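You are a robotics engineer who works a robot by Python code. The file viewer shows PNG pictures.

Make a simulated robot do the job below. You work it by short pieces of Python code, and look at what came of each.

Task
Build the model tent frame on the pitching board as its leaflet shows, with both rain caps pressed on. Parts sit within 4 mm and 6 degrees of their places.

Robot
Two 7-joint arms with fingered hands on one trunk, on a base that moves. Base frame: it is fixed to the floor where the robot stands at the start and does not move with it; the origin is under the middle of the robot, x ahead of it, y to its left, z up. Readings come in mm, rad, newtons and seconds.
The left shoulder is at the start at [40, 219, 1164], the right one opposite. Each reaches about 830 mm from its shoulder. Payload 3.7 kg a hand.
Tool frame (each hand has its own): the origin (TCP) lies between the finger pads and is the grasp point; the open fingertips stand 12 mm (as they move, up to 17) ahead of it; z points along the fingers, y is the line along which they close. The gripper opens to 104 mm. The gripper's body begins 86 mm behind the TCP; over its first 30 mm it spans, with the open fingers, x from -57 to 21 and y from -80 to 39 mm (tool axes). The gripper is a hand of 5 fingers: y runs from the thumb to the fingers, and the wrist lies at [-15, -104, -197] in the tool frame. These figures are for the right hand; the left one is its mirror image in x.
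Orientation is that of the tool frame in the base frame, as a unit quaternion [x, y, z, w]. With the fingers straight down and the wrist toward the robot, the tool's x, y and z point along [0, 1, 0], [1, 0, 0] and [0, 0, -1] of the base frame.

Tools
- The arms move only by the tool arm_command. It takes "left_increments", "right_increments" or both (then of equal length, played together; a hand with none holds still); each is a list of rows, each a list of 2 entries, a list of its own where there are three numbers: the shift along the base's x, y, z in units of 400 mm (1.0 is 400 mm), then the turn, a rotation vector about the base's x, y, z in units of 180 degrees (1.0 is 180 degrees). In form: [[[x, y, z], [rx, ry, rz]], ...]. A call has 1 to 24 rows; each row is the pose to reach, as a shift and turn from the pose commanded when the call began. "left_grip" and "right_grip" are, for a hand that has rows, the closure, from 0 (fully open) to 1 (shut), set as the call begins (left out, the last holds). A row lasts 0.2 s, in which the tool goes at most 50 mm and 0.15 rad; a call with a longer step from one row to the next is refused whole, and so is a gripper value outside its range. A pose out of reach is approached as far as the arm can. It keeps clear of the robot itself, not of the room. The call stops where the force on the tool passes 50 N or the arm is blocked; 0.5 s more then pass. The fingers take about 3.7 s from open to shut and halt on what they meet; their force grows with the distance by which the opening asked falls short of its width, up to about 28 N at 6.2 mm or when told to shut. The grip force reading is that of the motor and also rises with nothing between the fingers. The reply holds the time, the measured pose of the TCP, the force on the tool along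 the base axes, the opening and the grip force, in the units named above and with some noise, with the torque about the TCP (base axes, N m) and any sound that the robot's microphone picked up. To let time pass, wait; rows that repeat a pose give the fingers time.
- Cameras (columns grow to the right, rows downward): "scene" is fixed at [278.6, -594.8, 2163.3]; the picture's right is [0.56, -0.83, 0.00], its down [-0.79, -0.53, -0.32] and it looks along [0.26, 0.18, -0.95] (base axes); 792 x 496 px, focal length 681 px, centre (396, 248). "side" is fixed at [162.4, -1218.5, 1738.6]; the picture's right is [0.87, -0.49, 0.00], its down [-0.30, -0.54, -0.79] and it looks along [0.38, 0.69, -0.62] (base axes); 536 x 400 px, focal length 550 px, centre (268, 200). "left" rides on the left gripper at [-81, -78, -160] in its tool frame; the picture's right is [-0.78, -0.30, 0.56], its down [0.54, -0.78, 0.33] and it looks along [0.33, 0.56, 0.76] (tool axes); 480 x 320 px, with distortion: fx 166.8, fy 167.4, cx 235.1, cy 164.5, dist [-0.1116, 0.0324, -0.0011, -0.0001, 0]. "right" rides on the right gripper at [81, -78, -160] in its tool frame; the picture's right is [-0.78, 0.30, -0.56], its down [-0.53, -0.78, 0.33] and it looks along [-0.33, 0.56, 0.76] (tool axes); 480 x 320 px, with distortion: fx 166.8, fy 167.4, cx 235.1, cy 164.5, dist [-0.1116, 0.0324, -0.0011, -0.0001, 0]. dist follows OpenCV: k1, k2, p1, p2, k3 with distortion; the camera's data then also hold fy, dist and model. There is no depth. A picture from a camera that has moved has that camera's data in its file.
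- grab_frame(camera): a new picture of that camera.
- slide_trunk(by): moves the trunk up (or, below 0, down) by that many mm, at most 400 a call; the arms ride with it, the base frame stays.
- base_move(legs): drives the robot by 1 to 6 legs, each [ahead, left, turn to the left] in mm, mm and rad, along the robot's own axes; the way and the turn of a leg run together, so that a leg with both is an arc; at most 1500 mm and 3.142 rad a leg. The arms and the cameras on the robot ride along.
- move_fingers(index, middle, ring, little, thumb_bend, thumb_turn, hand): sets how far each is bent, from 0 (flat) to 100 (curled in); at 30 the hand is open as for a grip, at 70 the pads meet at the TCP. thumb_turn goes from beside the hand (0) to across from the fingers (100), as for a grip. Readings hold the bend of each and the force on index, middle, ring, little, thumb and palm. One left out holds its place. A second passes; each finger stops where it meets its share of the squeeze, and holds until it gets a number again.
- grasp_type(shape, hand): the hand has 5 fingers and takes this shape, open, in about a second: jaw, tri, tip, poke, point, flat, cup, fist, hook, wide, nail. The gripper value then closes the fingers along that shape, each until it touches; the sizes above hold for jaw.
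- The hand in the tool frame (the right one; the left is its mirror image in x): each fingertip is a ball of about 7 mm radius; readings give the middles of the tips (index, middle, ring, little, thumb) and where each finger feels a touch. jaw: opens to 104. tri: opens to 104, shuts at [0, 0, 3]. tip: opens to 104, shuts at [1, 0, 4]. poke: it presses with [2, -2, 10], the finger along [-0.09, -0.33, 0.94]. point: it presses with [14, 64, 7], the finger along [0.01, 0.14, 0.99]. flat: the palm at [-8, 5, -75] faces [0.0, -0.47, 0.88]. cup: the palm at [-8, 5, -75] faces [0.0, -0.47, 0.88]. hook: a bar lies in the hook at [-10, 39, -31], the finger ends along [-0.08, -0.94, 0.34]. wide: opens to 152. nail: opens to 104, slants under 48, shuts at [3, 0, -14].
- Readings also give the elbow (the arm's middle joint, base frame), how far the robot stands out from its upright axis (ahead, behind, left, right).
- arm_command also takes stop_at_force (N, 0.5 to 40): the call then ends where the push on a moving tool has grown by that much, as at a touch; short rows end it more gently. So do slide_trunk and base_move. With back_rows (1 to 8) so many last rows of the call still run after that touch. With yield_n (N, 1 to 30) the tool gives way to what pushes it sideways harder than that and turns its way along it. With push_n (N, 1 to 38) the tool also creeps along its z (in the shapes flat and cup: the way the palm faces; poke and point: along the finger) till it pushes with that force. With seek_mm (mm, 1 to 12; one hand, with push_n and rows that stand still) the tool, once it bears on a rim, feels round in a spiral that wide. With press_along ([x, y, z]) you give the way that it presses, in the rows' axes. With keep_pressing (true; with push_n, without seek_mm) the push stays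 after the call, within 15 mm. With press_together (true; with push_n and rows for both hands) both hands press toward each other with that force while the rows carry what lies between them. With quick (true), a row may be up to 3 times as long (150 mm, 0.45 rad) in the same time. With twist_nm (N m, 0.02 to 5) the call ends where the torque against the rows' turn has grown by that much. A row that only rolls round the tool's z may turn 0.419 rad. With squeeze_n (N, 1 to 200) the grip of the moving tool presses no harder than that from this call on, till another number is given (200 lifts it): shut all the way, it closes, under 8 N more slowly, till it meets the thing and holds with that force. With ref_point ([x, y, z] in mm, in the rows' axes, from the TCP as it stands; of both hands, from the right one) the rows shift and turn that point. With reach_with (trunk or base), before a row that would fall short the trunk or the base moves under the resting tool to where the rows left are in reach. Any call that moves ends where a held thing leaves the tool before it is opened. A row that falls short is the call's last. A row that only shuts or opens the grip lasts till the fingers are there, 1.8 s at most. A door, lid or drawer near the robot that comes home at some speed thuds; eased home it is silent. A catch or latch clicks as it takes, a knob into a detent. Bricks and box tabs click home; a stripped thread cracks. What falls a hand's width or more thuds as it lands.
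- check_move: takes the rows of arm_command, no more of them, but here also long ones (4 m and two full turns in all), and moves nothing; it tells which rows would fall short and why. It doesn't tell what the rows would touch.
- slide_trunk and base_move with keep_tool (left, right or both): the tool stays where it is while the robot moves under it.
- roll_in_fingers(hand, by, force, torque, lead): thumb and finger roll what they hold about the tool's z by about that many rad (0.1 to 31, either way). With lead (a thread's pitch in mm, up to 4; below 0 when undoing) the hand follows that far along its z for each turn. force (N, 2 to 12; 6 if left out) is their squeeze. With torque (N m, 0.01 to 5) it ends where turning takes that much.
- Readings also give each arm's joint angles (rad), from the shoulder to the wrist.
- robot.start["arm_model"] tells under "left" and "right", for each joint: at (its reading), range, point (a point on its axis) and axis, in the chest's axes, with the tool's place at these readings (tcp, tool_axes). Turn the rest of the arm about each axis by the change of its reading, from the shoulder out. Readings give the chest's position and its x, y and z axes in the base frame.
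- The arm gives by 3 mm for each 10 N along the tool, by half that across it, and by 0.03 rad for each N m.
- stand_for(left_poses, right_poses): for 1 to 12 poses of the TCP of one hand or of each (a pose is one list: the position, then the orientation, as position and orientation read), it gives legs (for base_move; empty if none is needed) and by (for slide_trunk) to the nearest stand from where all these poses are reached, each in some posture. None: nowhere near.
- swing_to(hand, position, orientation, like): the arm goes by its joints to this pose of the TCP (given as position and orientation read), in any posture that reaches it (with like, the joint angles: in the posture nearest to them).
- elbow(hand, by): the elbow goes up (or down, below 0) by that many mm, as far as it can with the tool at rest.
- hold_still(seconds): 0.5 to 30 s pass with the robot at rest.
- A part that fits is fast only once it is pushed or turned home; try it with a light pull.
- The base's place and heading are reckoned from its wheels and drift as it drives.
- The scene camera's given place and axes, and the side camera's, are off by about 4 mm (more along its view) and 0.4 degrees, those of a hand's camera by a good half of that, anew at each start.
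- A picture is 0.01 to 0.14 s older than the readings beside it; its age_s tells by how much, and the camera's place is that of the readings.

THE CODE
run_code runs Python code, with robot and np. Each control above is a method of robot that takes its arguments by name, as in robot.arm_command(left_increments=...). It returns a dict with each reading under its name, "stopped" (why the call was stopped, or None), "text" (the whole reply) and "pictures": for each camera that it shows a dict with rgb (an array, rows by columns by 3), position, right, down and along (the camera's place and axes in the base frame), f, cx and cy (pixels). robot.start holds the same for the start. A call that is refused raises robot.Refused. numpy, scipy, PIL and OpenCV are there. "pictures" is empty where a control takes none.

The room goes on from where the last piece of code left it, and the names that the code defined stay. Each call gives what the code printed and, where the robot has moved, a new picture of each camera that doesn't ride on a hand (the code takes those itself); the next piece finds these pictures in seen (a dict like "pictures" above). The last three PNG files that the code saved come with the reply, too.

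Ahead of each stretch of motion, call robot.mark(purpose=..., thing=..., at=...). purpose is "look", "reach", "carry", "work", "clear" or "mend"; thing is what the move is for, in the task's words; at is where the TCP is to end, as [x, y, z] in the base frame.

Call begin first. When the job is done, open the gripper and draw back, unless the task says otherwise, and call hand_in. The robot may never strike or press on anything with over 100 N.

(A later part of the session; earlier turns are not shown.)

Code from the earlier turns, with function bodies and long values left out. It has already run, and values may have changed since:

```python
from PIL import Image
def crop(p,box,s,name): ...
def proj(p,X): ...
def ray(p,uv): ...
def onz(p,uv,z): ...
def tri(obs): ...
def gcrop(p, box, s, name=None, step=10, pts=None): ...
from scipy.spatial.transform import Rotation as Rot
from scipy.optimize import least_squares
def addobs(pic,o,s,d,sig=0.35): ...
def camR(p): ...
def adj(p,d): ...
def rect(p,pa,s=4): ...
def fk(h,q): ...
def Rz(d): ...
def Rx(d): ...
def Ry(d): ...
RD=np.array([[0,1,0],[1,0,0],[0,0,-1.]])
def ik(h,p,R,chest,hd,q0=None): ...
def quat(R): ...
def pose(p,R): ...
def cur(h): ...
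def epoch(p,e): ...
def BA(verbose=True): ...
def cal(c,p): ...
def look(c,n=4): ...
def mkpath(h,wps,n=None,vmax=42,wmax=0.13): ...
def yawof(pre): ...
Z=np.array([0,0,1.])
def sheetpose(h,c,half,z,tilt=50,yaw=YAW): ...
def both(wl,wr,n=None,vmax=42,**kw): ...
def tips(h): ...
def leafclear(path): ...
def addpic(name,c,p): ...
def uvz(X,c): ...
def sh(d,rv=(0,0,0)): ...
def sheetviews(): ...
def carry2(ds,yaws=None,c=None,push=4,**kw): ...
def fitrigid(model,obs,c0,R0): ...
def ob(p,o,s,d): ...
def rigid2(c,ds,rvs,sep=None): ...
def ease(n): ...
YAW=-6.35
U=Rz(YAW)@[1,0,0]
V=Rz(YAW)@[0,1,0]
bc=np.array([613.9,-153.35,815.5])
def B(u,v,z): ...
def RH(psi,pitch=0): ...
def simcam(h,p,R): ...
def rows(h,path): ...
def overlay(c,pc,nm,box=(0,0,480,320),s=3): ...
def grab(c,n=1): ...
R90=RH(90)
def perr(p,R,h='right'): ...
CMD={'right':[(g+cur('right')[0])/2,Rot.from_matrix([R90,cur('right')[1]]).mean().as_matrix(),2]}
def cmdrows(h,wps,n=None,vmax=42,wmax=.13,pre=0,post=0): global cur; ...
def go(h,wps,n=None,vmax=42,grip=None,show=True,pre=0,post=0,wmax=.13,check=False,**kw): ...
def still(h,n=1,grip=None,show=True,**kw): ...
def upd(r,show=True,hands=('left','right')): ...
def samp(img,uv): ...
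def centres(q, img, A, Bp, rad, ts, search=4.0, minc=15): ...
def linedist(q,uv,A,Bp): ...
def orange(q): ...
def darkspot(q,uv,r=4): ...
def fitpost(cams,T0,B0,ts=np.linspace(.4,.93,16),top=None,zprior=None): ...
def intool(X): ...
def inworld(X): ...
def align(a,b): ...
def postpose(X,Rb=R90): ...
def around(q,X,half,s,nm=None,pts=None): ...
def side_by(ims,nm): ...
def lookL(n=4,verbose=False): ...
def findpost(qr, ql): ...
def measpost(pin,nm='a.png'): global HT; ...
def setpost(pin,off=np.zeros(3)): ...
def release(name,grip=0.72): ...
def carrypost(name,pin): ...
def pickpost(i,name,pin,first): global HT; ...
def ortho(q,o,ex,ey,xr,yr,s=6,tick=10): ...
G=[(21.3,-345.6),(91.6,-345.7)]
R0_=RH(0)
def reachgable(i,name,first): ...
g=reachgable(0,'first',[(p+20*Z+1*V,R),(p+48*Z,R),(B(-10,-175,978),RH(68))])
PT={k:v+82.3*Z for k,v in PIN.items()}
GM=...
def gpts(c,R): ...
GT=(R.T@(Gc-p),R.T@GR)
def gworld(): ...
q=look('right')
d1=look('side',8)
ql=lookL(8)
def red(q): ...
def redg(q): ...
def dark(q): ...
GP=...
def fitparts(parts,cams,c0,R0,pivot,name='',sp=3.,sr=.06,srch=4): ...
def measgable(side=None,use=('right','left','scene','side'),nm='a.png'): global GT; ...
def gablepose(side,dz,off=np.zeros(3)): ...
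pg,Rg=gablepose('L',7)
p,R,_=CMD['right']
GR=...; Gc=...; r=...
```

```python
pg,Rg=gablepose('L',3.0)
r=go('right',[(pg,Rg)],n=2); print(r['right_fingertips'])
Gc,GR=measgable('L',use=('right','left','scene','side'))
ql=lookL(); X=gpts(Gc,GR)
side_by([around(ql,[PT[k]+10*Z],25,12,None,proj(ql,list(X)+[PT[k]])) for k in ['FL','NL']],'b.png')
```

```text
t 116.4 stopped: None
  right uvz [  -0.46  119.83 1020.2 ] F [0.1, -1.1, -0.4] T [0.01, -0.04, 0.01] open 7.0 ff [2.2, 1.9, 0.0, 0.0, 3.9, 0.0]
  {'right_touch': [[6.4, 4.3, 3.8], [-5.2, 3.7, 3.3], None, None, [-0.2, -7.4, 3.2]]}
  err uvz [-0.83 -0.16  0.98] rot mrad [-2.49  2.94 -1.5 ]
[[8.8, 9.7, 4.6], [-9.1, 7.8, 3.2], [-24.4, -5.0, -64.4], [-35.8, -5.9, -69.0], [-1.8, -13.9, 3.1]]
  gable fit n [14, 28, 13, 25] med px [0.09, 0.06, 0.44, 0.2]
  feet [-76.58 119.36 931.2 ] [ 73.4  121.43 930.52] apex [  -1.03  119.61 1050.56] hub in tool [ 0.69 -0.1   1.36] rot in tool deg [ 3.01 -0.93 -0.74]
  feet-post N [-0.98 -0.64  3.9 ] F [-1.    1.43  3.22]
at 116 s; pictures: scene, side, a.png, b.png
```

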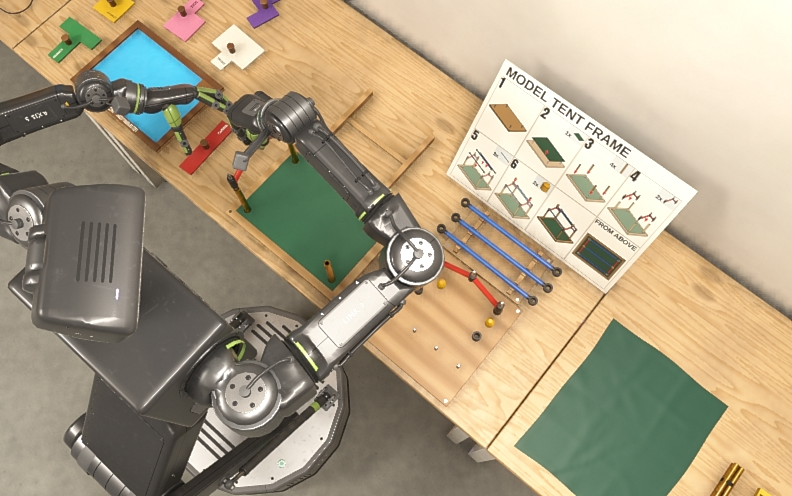

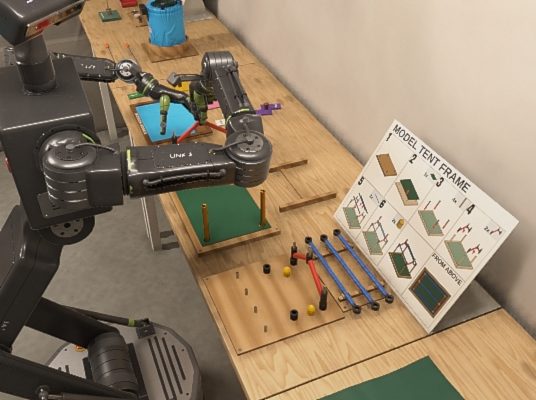

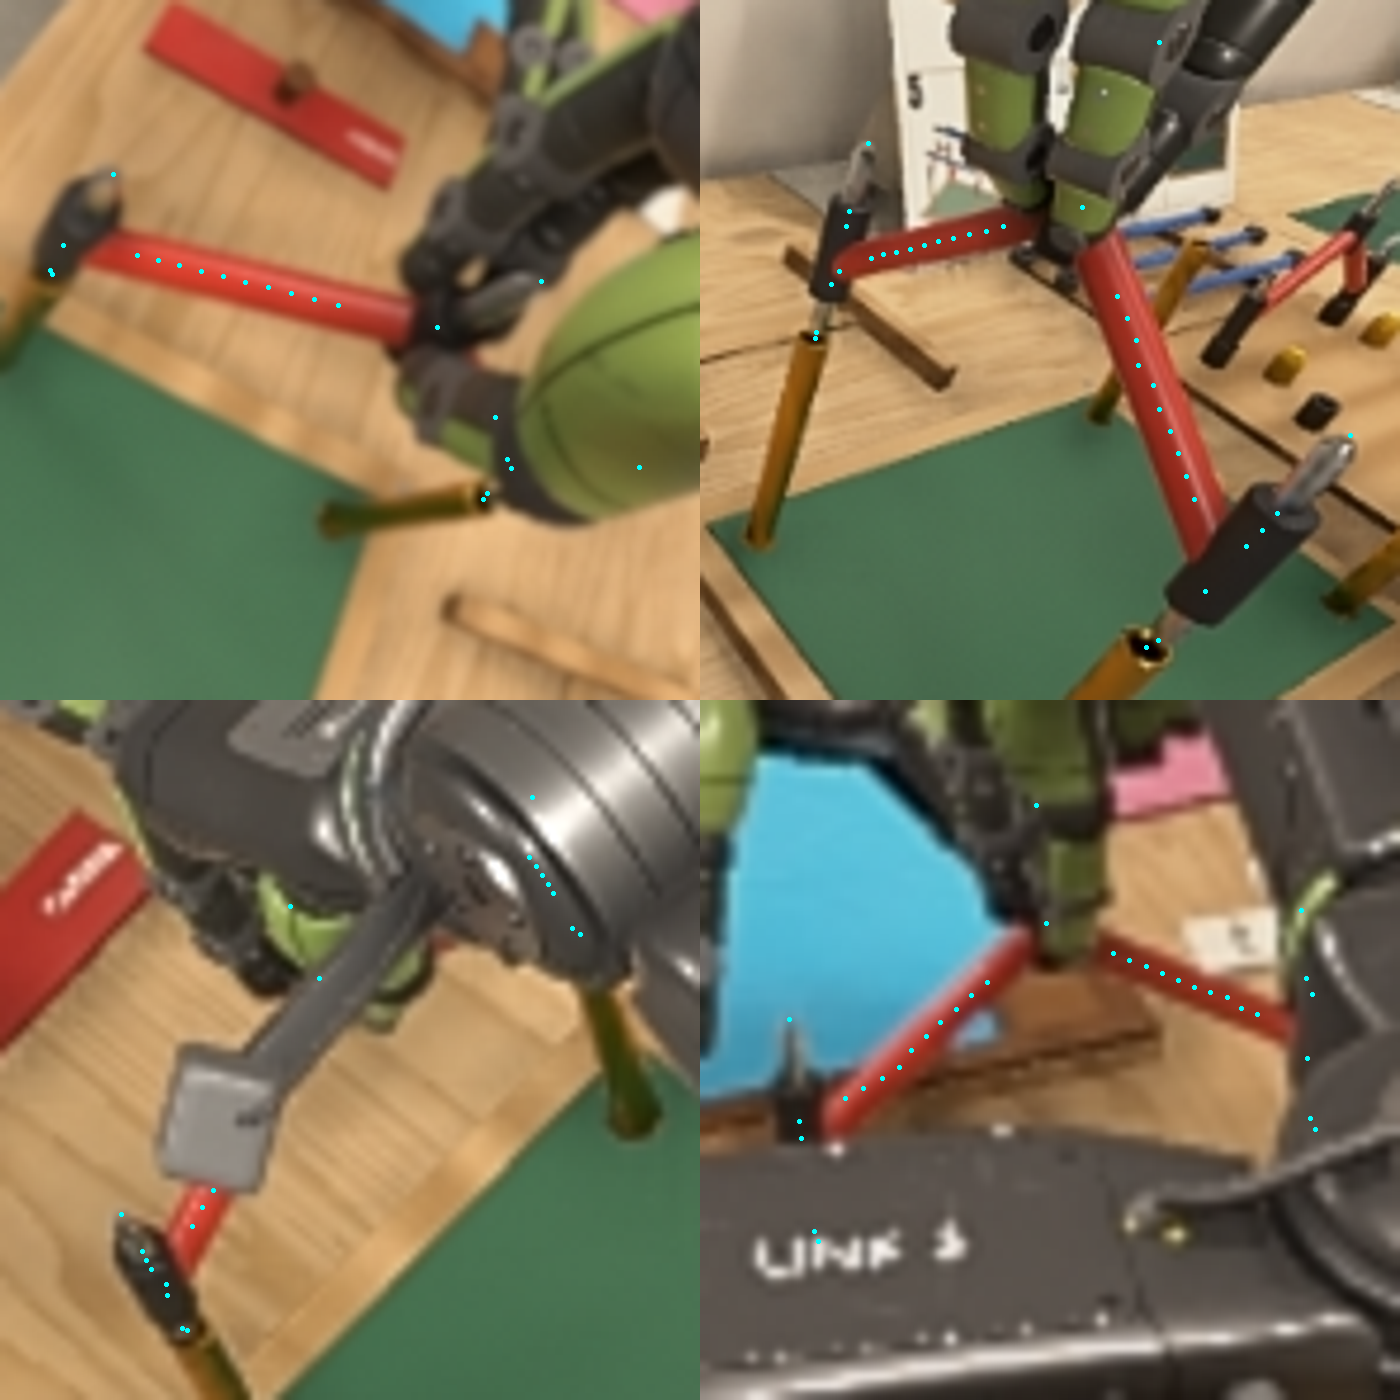

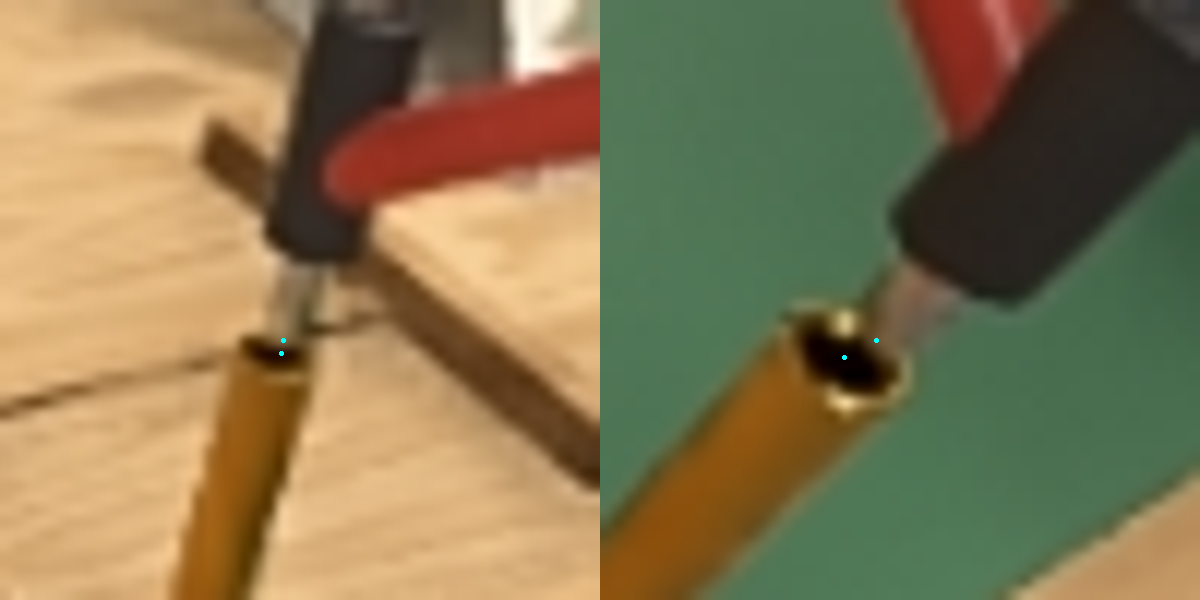

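```python
p,R,_=CMD['right']; R=Rz(-0.5)@R; p=p+0.8*U-0.2*V
r=go('right',[(p-2*Z,R),(p-21*Z,R)],n=9,stop_at_force=9); print(r['right_fingertips'])
def feetview(side,nm='b.png'):
    ql=lookL(); X=gpts(Gc,GR)
    side_by([around(ql,[PT[k+side]+10*Z],25,12,None,proj(ql,list(X)+[PT[k+side]])) for k in 'FN'],nm)
Gc,GR=measgable('L',use=('right','left','scene','side')); feetview('L')
```

```text
t 118.5 stopped: None
  right uvz [   0.15  119.8  1000.4 ] F [1.0, 0.6, 3.5] T [0.01, 0.0, -0.03] open 6.4 ff [2.9, 2.8, 0.0, 0.0, 4.7, 0.0]
  {'right_touch': [[5.0, 4.2, 5.1], [-5.2, 4.0, 4.9], None, None, [0.3, -8.0, 2.3]]}
  err uvz [-0.86  0.04  1.98] rot mrad [ 4.25 -3.13  1.31]
[[9.1, 8.7, 5.0], [-9.1, 7.8, 3.2], [-25.1, -4.5, -64.2], [-35.8, -7.3, -69.3], [-1.2, -14.1, 1.3]]
  gable fit n [12, 28, 7, 24] med px [0.06, 0.12, 0.22, 0.1]
  feet [-75.76 119.37 911.63] [ 74.23 121.3  911.52] apex [  -0.66  119.38 1031.27] hub in tool [ 0.83 -0.23  0.83] rot in tool deg [ 3.29 -0.83 -1.04]
  feet-post N [ -0.16  -0.63 -15.67] F [ -0.17   1.3  -15.78]
at 118 s; pictures: scene, side, a.png, b.png
```

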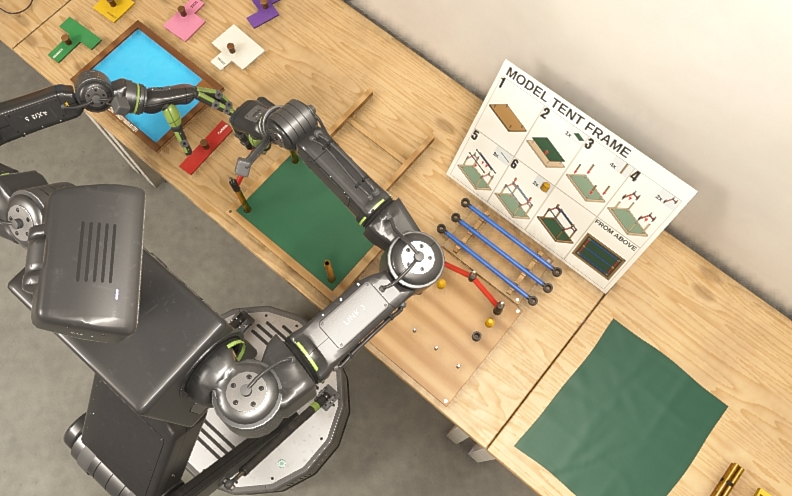

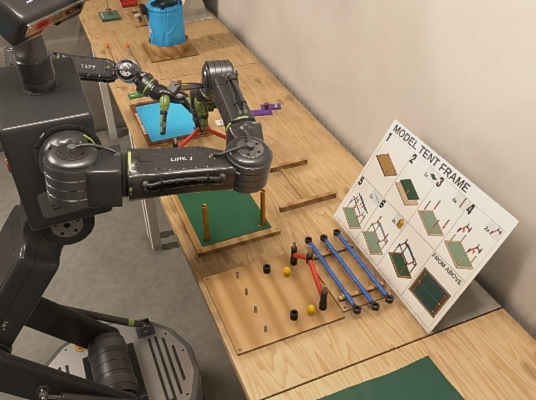

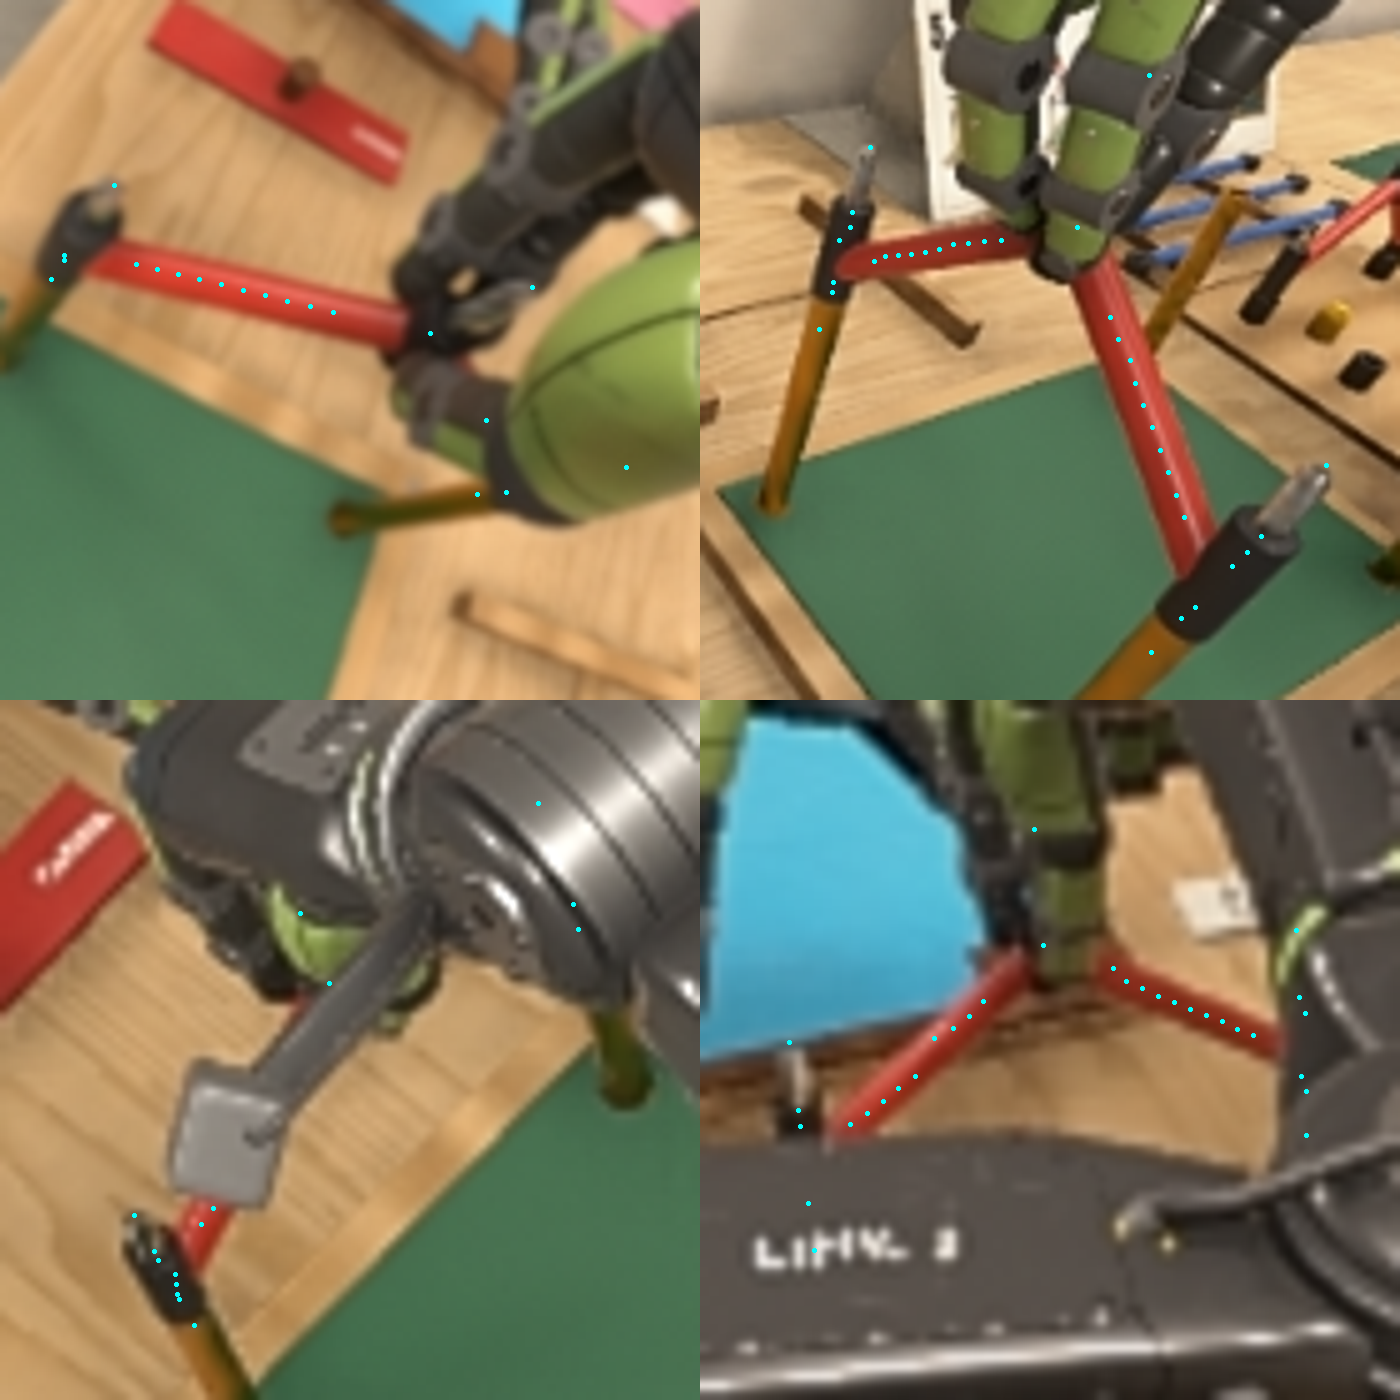

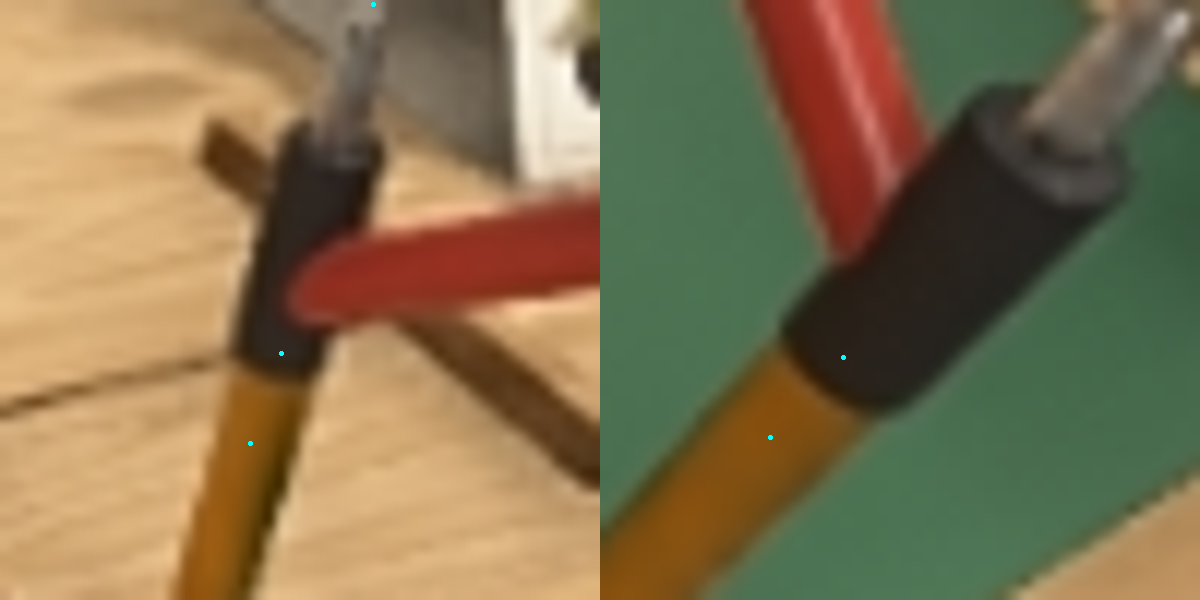

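```python
release('first gable of the tent frame',0.72)
p,R,_=CMD['right']
g=reachgable(1,'second',[(p+25*Z,R),(p+60*Z,R),(B(15,50,1082),RH(80))])
g=g+0.8*U+0.4*V
r=go('right',[(g,R0_)],n=4)
if np.linalg.norm(cur('right')[0]-g)<2.5:
    r=still('right',1,grip=0.97,squeeze_n=7); print(r['right_fingertips'],r['right_finger_force'])
Gc,GR=B(*G[1],808.3),Rz(YAW)
q=look('right'); around(q,gpts(Gc,GR),75,6,'a.png',proj(q,gpts(Gc,GR)))
```

```text
t 120.3 stopped: None
  right uvz [   0.24  119.91 1000.3 ] F [0.2, 0.3, -0.4] T [-0.03, 0.01, -0.01] open 29.5 ff [0.0, 0.1, 0.0, 0.1, 0.0, 0.1]
  {'left_mean force': [0.09, -0.17, 0.09], 'right_mean force': [0.09, 0.11, 0.42]}
t 124.5 stopped: None
  right uvz [  88.33 -346.2   945.1 ] F [0.1, -0.3, 1.0] T [0.0, 0.01, 0.0] open 29.5 ff [0.1, 0.0, 0.0, 0.0, 0.0, 0.0]
  err uvz [-1.97 -0.5  -0.4 ] rot mrad [-2.98  2.67 -3.86]
t 125.8 stopped: None
  right uvz [  91.87 -344.5   899.9 ] F [0.4, 0.4, -0.6] T [-0.02, 0.0, 0.0] open 29.5 ff [0.0, 0.0, 0.0, 0.1, 0.0, 0.0]
  err uvz [0.77 0.8  0.4 ] rot mrad [-2.98  2.67 -3.86]
t 127.5 stopped: None
  right uvz [  91.97 -344.49  899.9 ] F [-0.8, 0.4, 0.0] T [0.01, -0.02, 0.0] open 10.1 ff [1.4, 2.2, 0.0, 0.0, 3.4, 0.0]
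  {'left_mean force': [0.05, 0.22, 0.01], 'right_mean force': [-0.24, 0.06, 0.19], 'right_touch': [[5.3, 4.5, 1.9], [-5.8, 6.6, 2.6], None, None, [-1.4, -7.6, 3.2]]}
[[8.6, 8.6, 2.8], [-8.5, 11.5, 3.6], [-25.1, -7.5, -61.4], [-35.6, -6.5, -66.9], [0.8, -13.8, 2.1]] 4.9
at 127 s; pictures: scene, side, a.png
```

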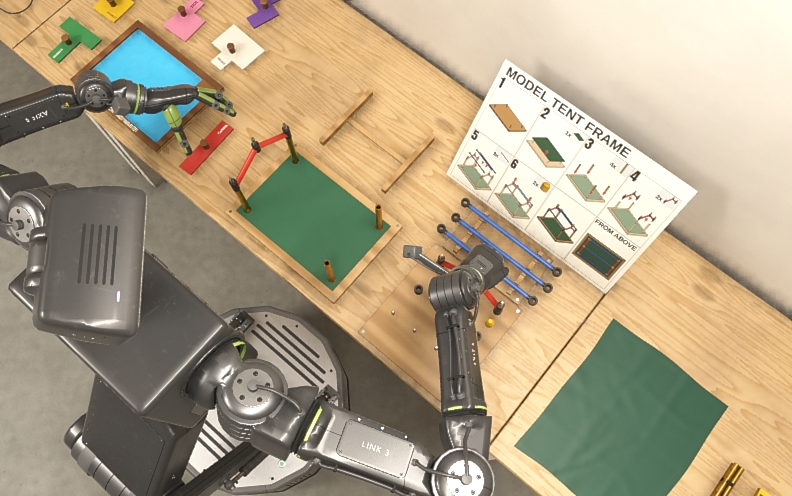

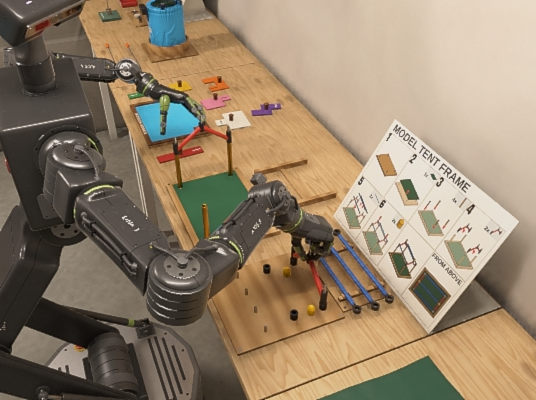

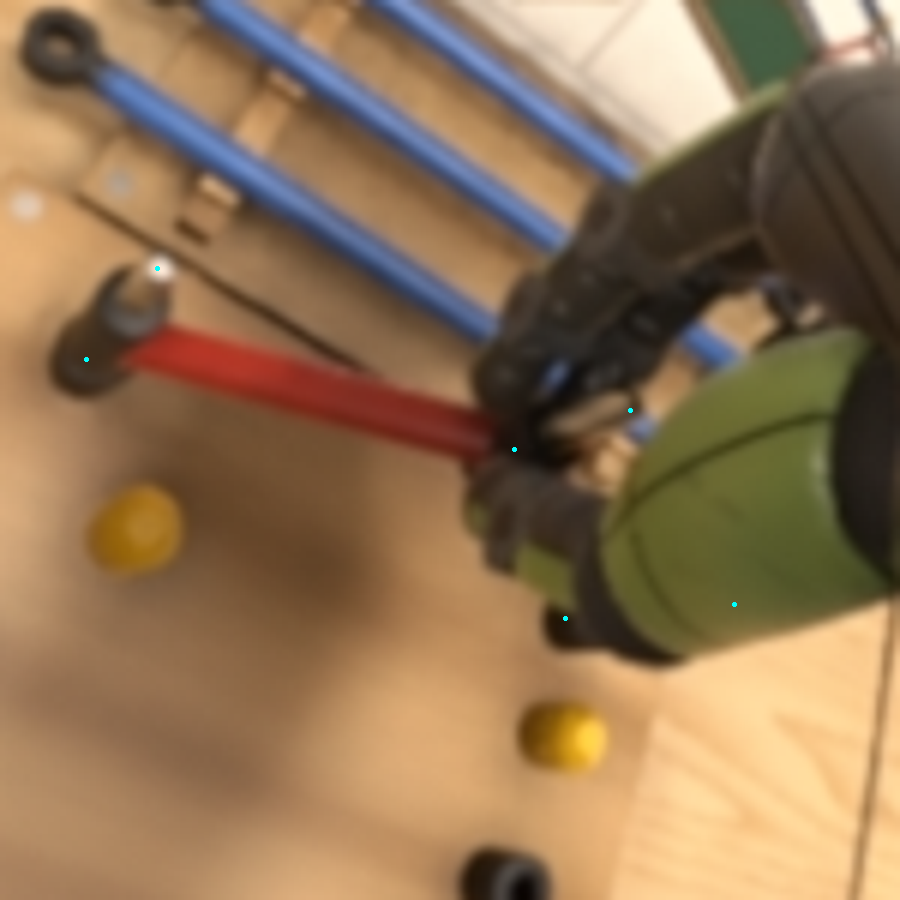

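```python
p,R=cur('right'); GT=(R.T@(Gc-p),R.T@GR)
pg,Rg=gablepose('R',8); p,R,_=CMD['right']
robot.mark(purpose='carry',thing='second gable of the tent frame',at=(pg-24*Z).tolist())
r=go('right',[(p+28*Z,R)],n=4)
if r['right_finger forces'][4]>2:
    r=go('right',[(p+70*Z+5*V,R),(B(55,-265,1045),RH(35)),(pg+22*Z-25*V,Rg),(pg,Rg)],vmax=36,wmax=.11,check=True); print(r['right_fingertips'])
    Gc,GR=measgable('R'); feetview('R')
```

```text
t 129.4 stopped: None
  right uvz [  90.54 -344.35  924.4 ] F [0.5, 1.3, 0.4] T [0.0, -0.01, -0.01] open 8.0 ff [2.4, 3.1, 0.0, 0.0, 4.6, 0.0]
  {'right_touch': [[4.1, 3.8, 4.3], [-5.3, 6.7, 2.9], None, None, [-1.3, -6.0, 2.8]]}
  err uvz [-0.71  0.79 -3.18] rot mrad [-2.39  2.14 -3.09]
t 133.5 stopped: None
  right uvz [   0.56 -118.92 1025.3 ] F [0.0, 1.1, -0.2] T [0.02, 0.01, 0.03] open 7.2 ff [2.4, 2.2, 0.1, 0.1, 3.7, 0.0]
  {'right_touch': [[5.0, 4.6, 3.7], [-6.6, 6.5, 4.8], None, None, [-0.4, -6.5, 2.8]]}
  err uvz [ 2.36  0.72 -1.6 ] rot mrad [-3.31  2.65 -3.42]
[[8.8, 6.9, 3.9], [-8.5, 10.7, 4.3], [-25.2, -5.1, -63.7], [-36.1, -6.3, -69.6], [2.0, -13.3, 2.4]]
  gable fit n [16, 27, 12, 16] med px [0.39, 0.13, 0.15, 0.35]
  feet [ -71.86 -118.74  933.76] [  77.71 -129.9   936.03] apex [   1.67 -116.84 1054.36] hub in tool [-1.45  0.12  2.58] rot in tool deg [ 3.21 -0.71  3.88]
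  feet-post N [3.74 1.26 6.46] F [ 3.31 -9.9   8.73]
at 133 s; pictures: scene, side, a.png, b.png
```

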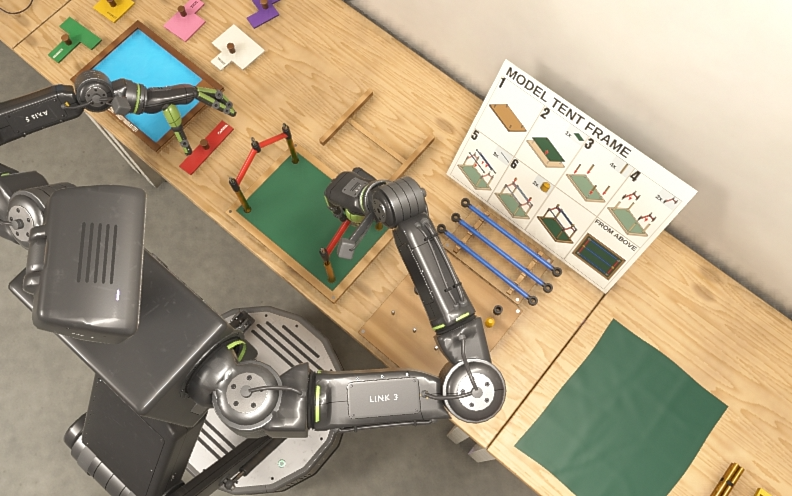

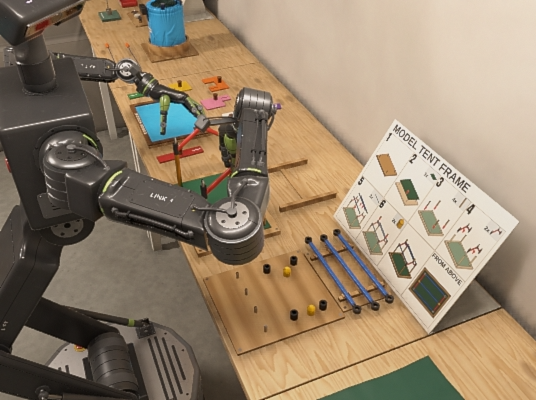

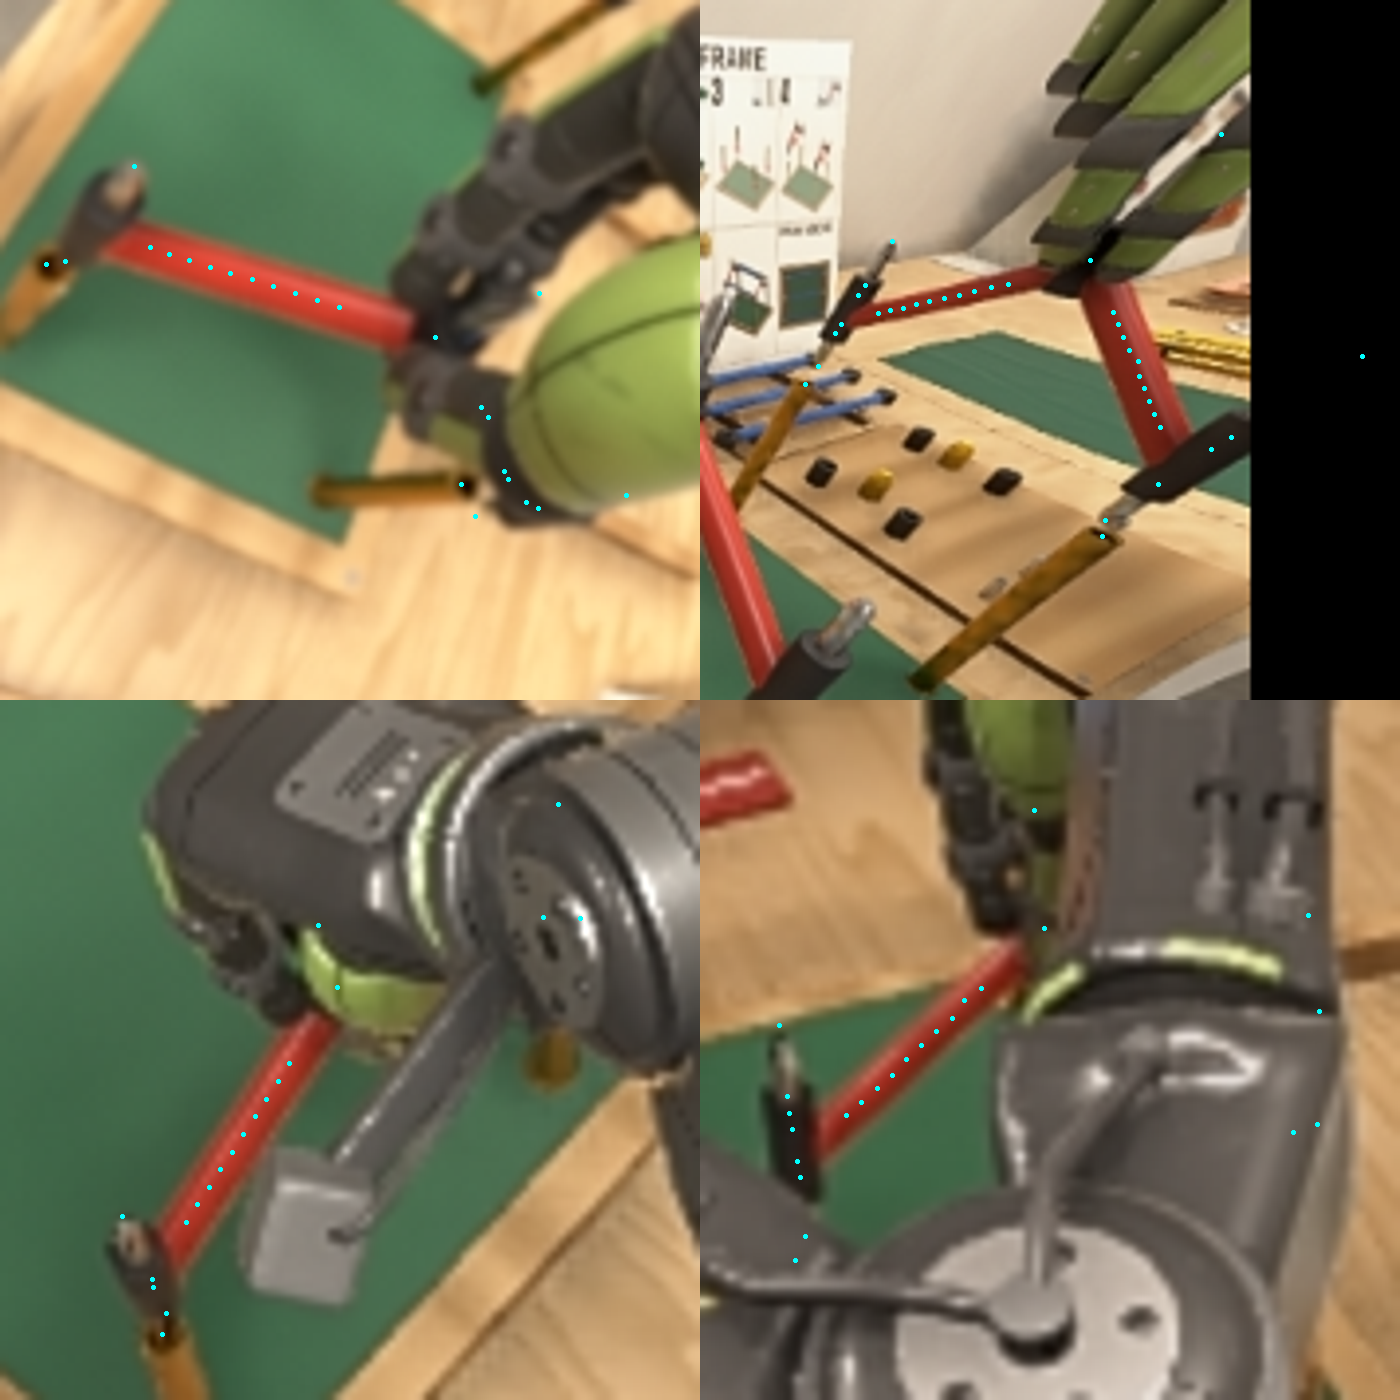

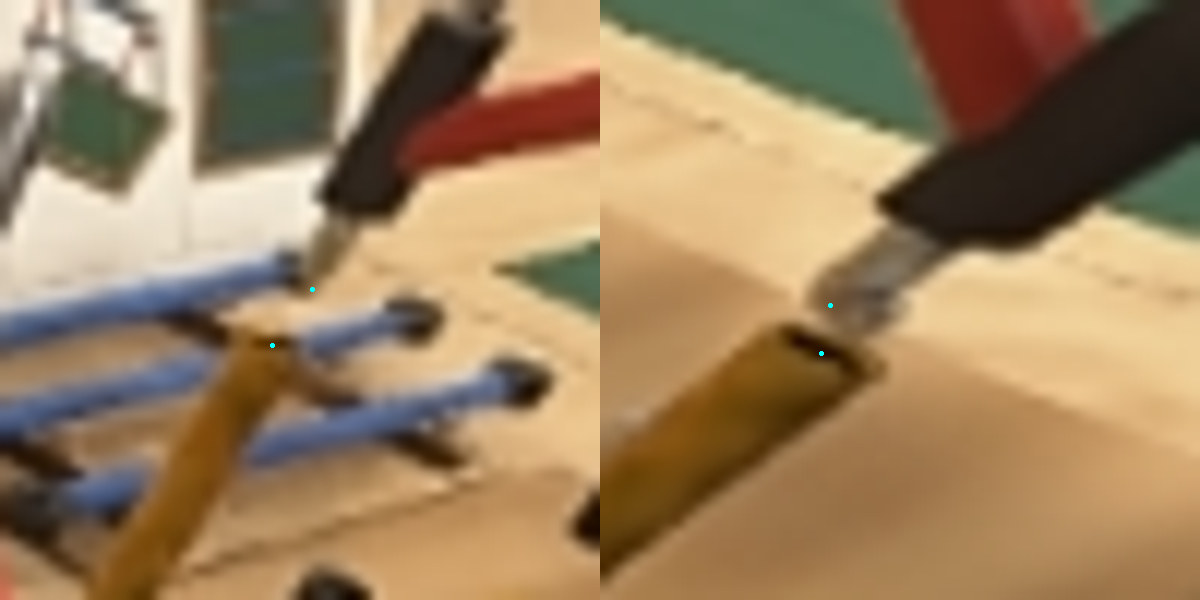

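```python
_centres=centres
def centres(q,img,A,Bp,rad,ts,search=4.0,minc=15):
    c=_centres(q,img,A,Bp,rad,ts,search,minc)
    if rad==7 and np.linalg.norm(q['position']-cur('right')[0])<200: c=c[c[:,0]<215]
    return c
pg,Rg=gablepose('R',3.0)
r=go('right',[(pg,Rg)],n=2); print(r['right_fingertips'])
Gc,GR=measgable('R')
def feetview(side,nm='b.png'):
    X=gpts(Gc,GR); o=Image.new('RGB',(1200,1200))
    for j,q in enumerate([lookL(),look('right')]):
        for i,k in enumerate('FN'): o.paste(around(q,[PT[k+side]+10*Z],25,12,None,proj(q,list(X)+[PT[k+side]])),(i*600,j*600))
    o.save(nm)
feetview('R')
```

```text
t 134.4 stopped: None
  right uvz [  -1.8  -119.48 1020.8 ] F [-0.2, -0.2, -0.5] T [-0.01, 0.0, 0.02] open 7.0 ff [2.4, 2.2, 0.1, 0.1, 3.6, 0.0]
  {'right_touch': [[4.9, 4.6, 3.7], [-5.6, 6.2, 4.3], None, None, [-0.5, -7.2, 2.9]]}
  err uvz [ 0.2   0.88 -0.08] rot mrad [1.3  0.75 1.13]
[[8.8, 6.9, 3.9], [-8.5, 10.7, 4.3], [-25.2, -5.1, -63.7], [-36.1, -6.3, -69.6], [2.0, -13.3, 2.4]]
  gable fit n [14, 28, 11, 15] med px [0.22, 0.09, 0.13, 0.15]
  feet [ -74.29 -117.15  930.08] [  75.68 -120.07  931.07] apex [  -0.11 -119.11 1050.27] hub in tool [-1.96  0.24  2.22] rot in tool deg [ 3.05 -1.18  5.04]
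  feet-post N [1.31 2.85 2.78] F [ 1.28 -0.07  3.77]
at 134 s; pictures: scene, side, a.png, b.png
```

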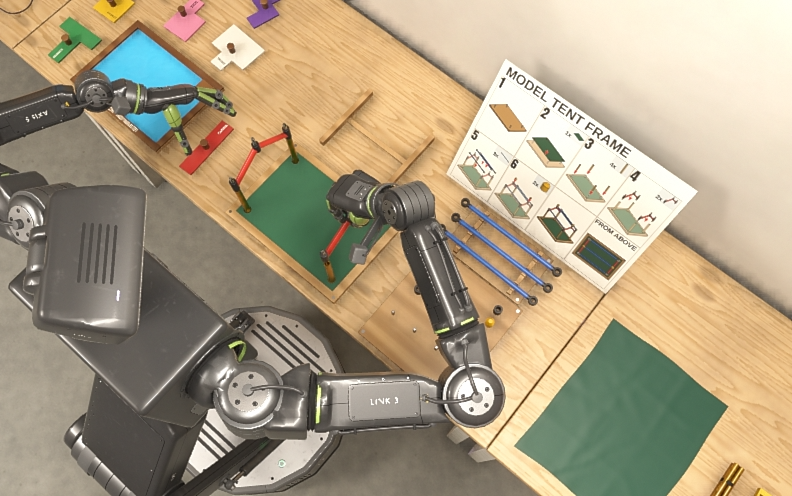

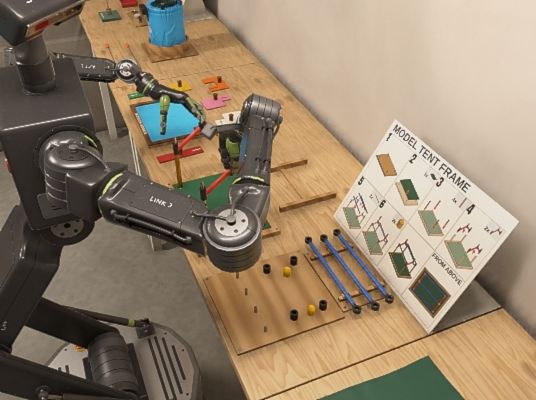

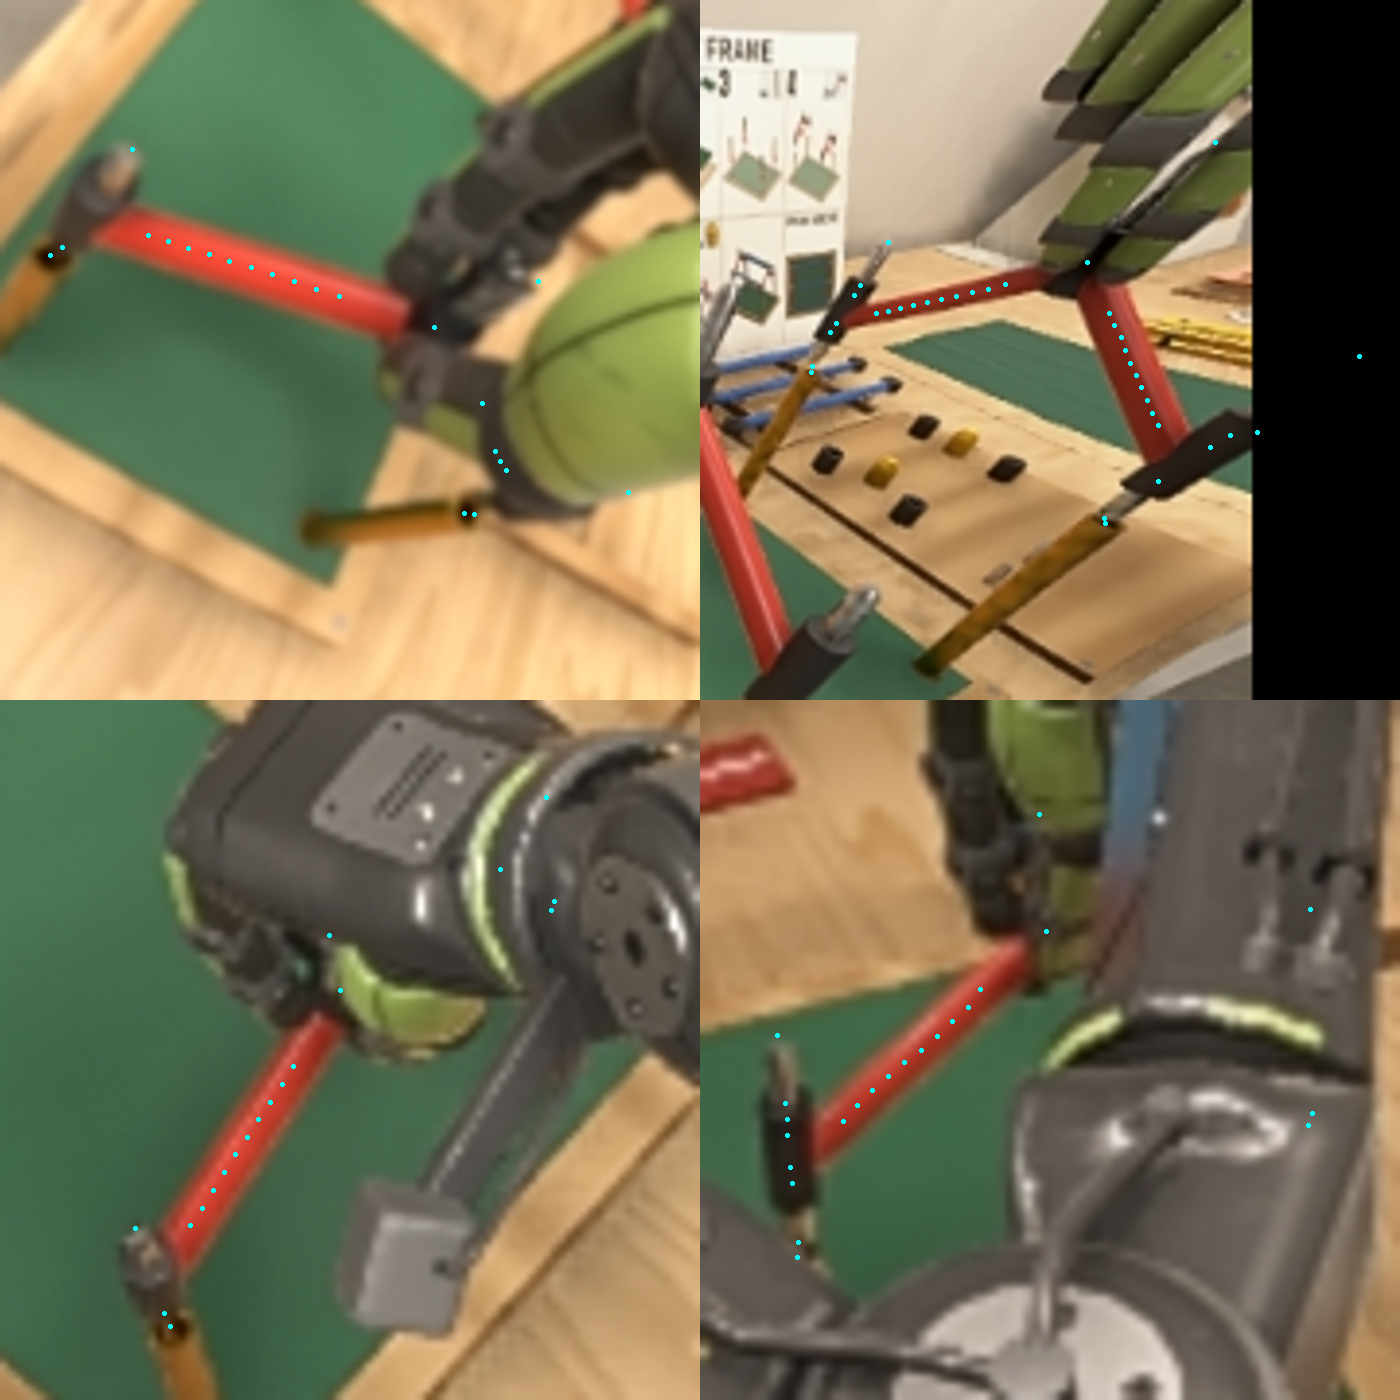

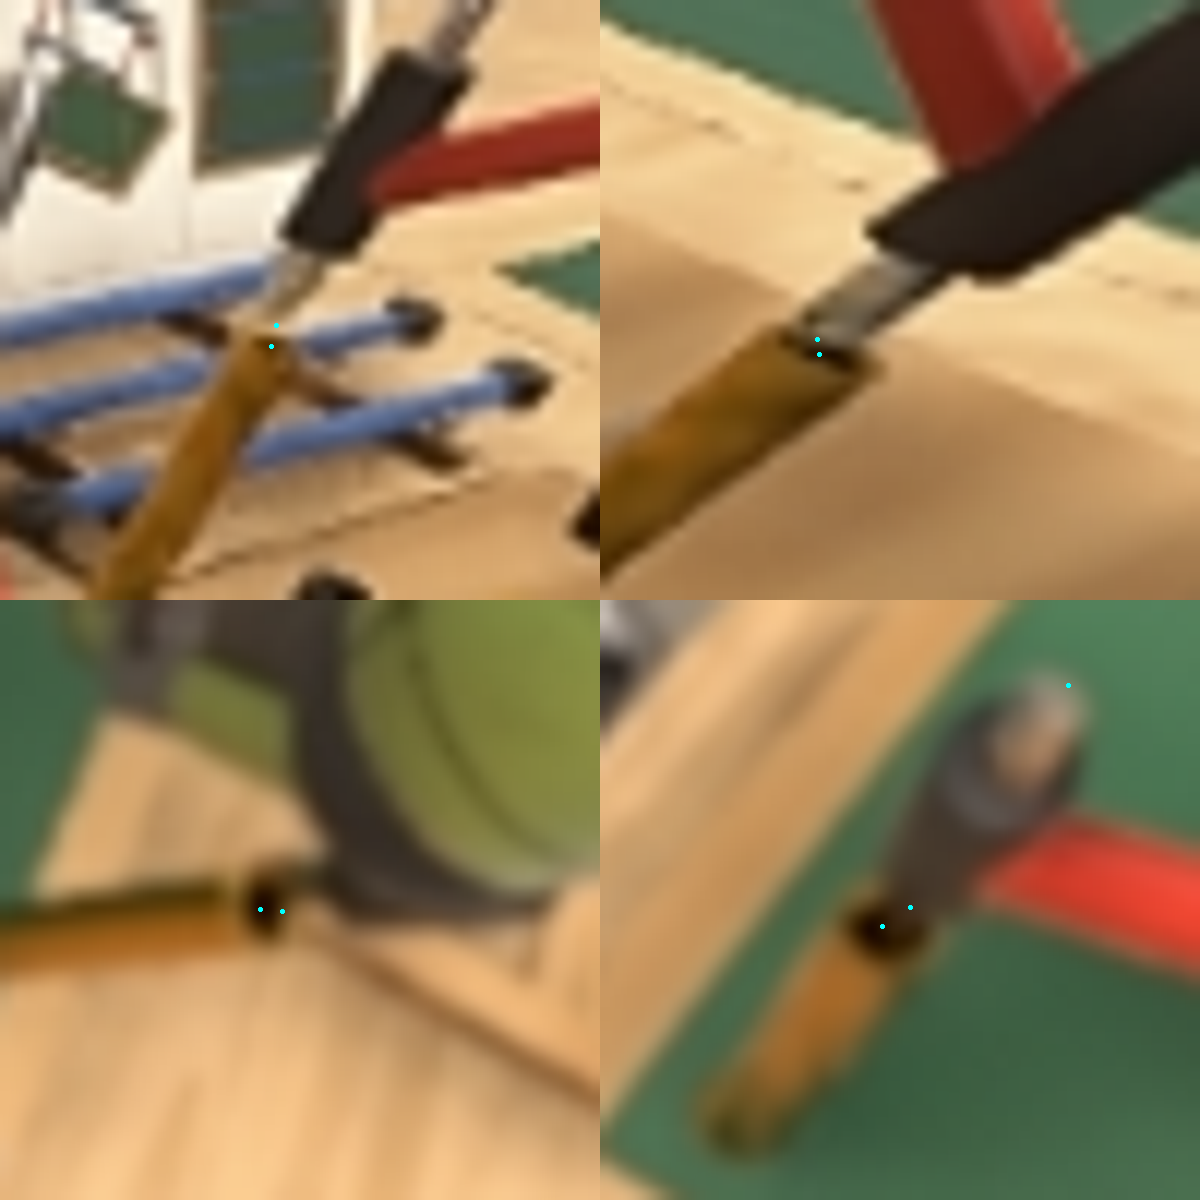

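```python
p,R,_=CMD['right']; R=Rz(1.05)@R; p=(p+cur('right')[0])/2-1.1*U-1.4*V
r=go('right',[(p-1*Z,R),(p-4*Z,R),(p-21.5*Z,R)],n=10,stop_at_force=9); print(r['right_fingertips'])
Gc,GR=measgable('R'); feetview('R')
```

```text
t 136.9 stopped: stopped in row 10 (right hand): the force on the tool changed by as much as was asked; the commanded pose now lies on the row's line, as far along as the tool got
  right uvz [  -4.59 -119.69 1009.  ] F [-1.7, -0.3, 2.1] T [0.02, 0.02, -0.03] open 8.9 ff [4.3, 4.6, 0.0, 0.0, 6.2, 0.0]
  {'right_touch': [[6.4, 5.0, 3.6], [-5.6, 6.8, 4.2], None, None, [0.4, -5.8, 1.6]]}
[[10.0, 8.0, 3.4], [-7.6, 11.1, 3.6], [-25.6, -4.7, -64.8], [-36.7, -5.9, -70.8], [1.0, -11.8, 2.3]]
  gable fit n [14, 29, 10, 17] med px [0.25, 0.05, 0.17, 0.13]
  feet [ -72.4  -120.77  916.71] [  77.15 -115.6   927.09] apex [  -5.88 -119.16 1041.31] hub in tool [-0.95  0.75 -0.66] rot in tool deg [ 3.3  -4.8   2.86]
  feet-post N [  3.2   -0.77 -10.59] F [ 2.75  4.4  -0.21]
at 137 s; pictures: scene, side, a.png, b.png
```

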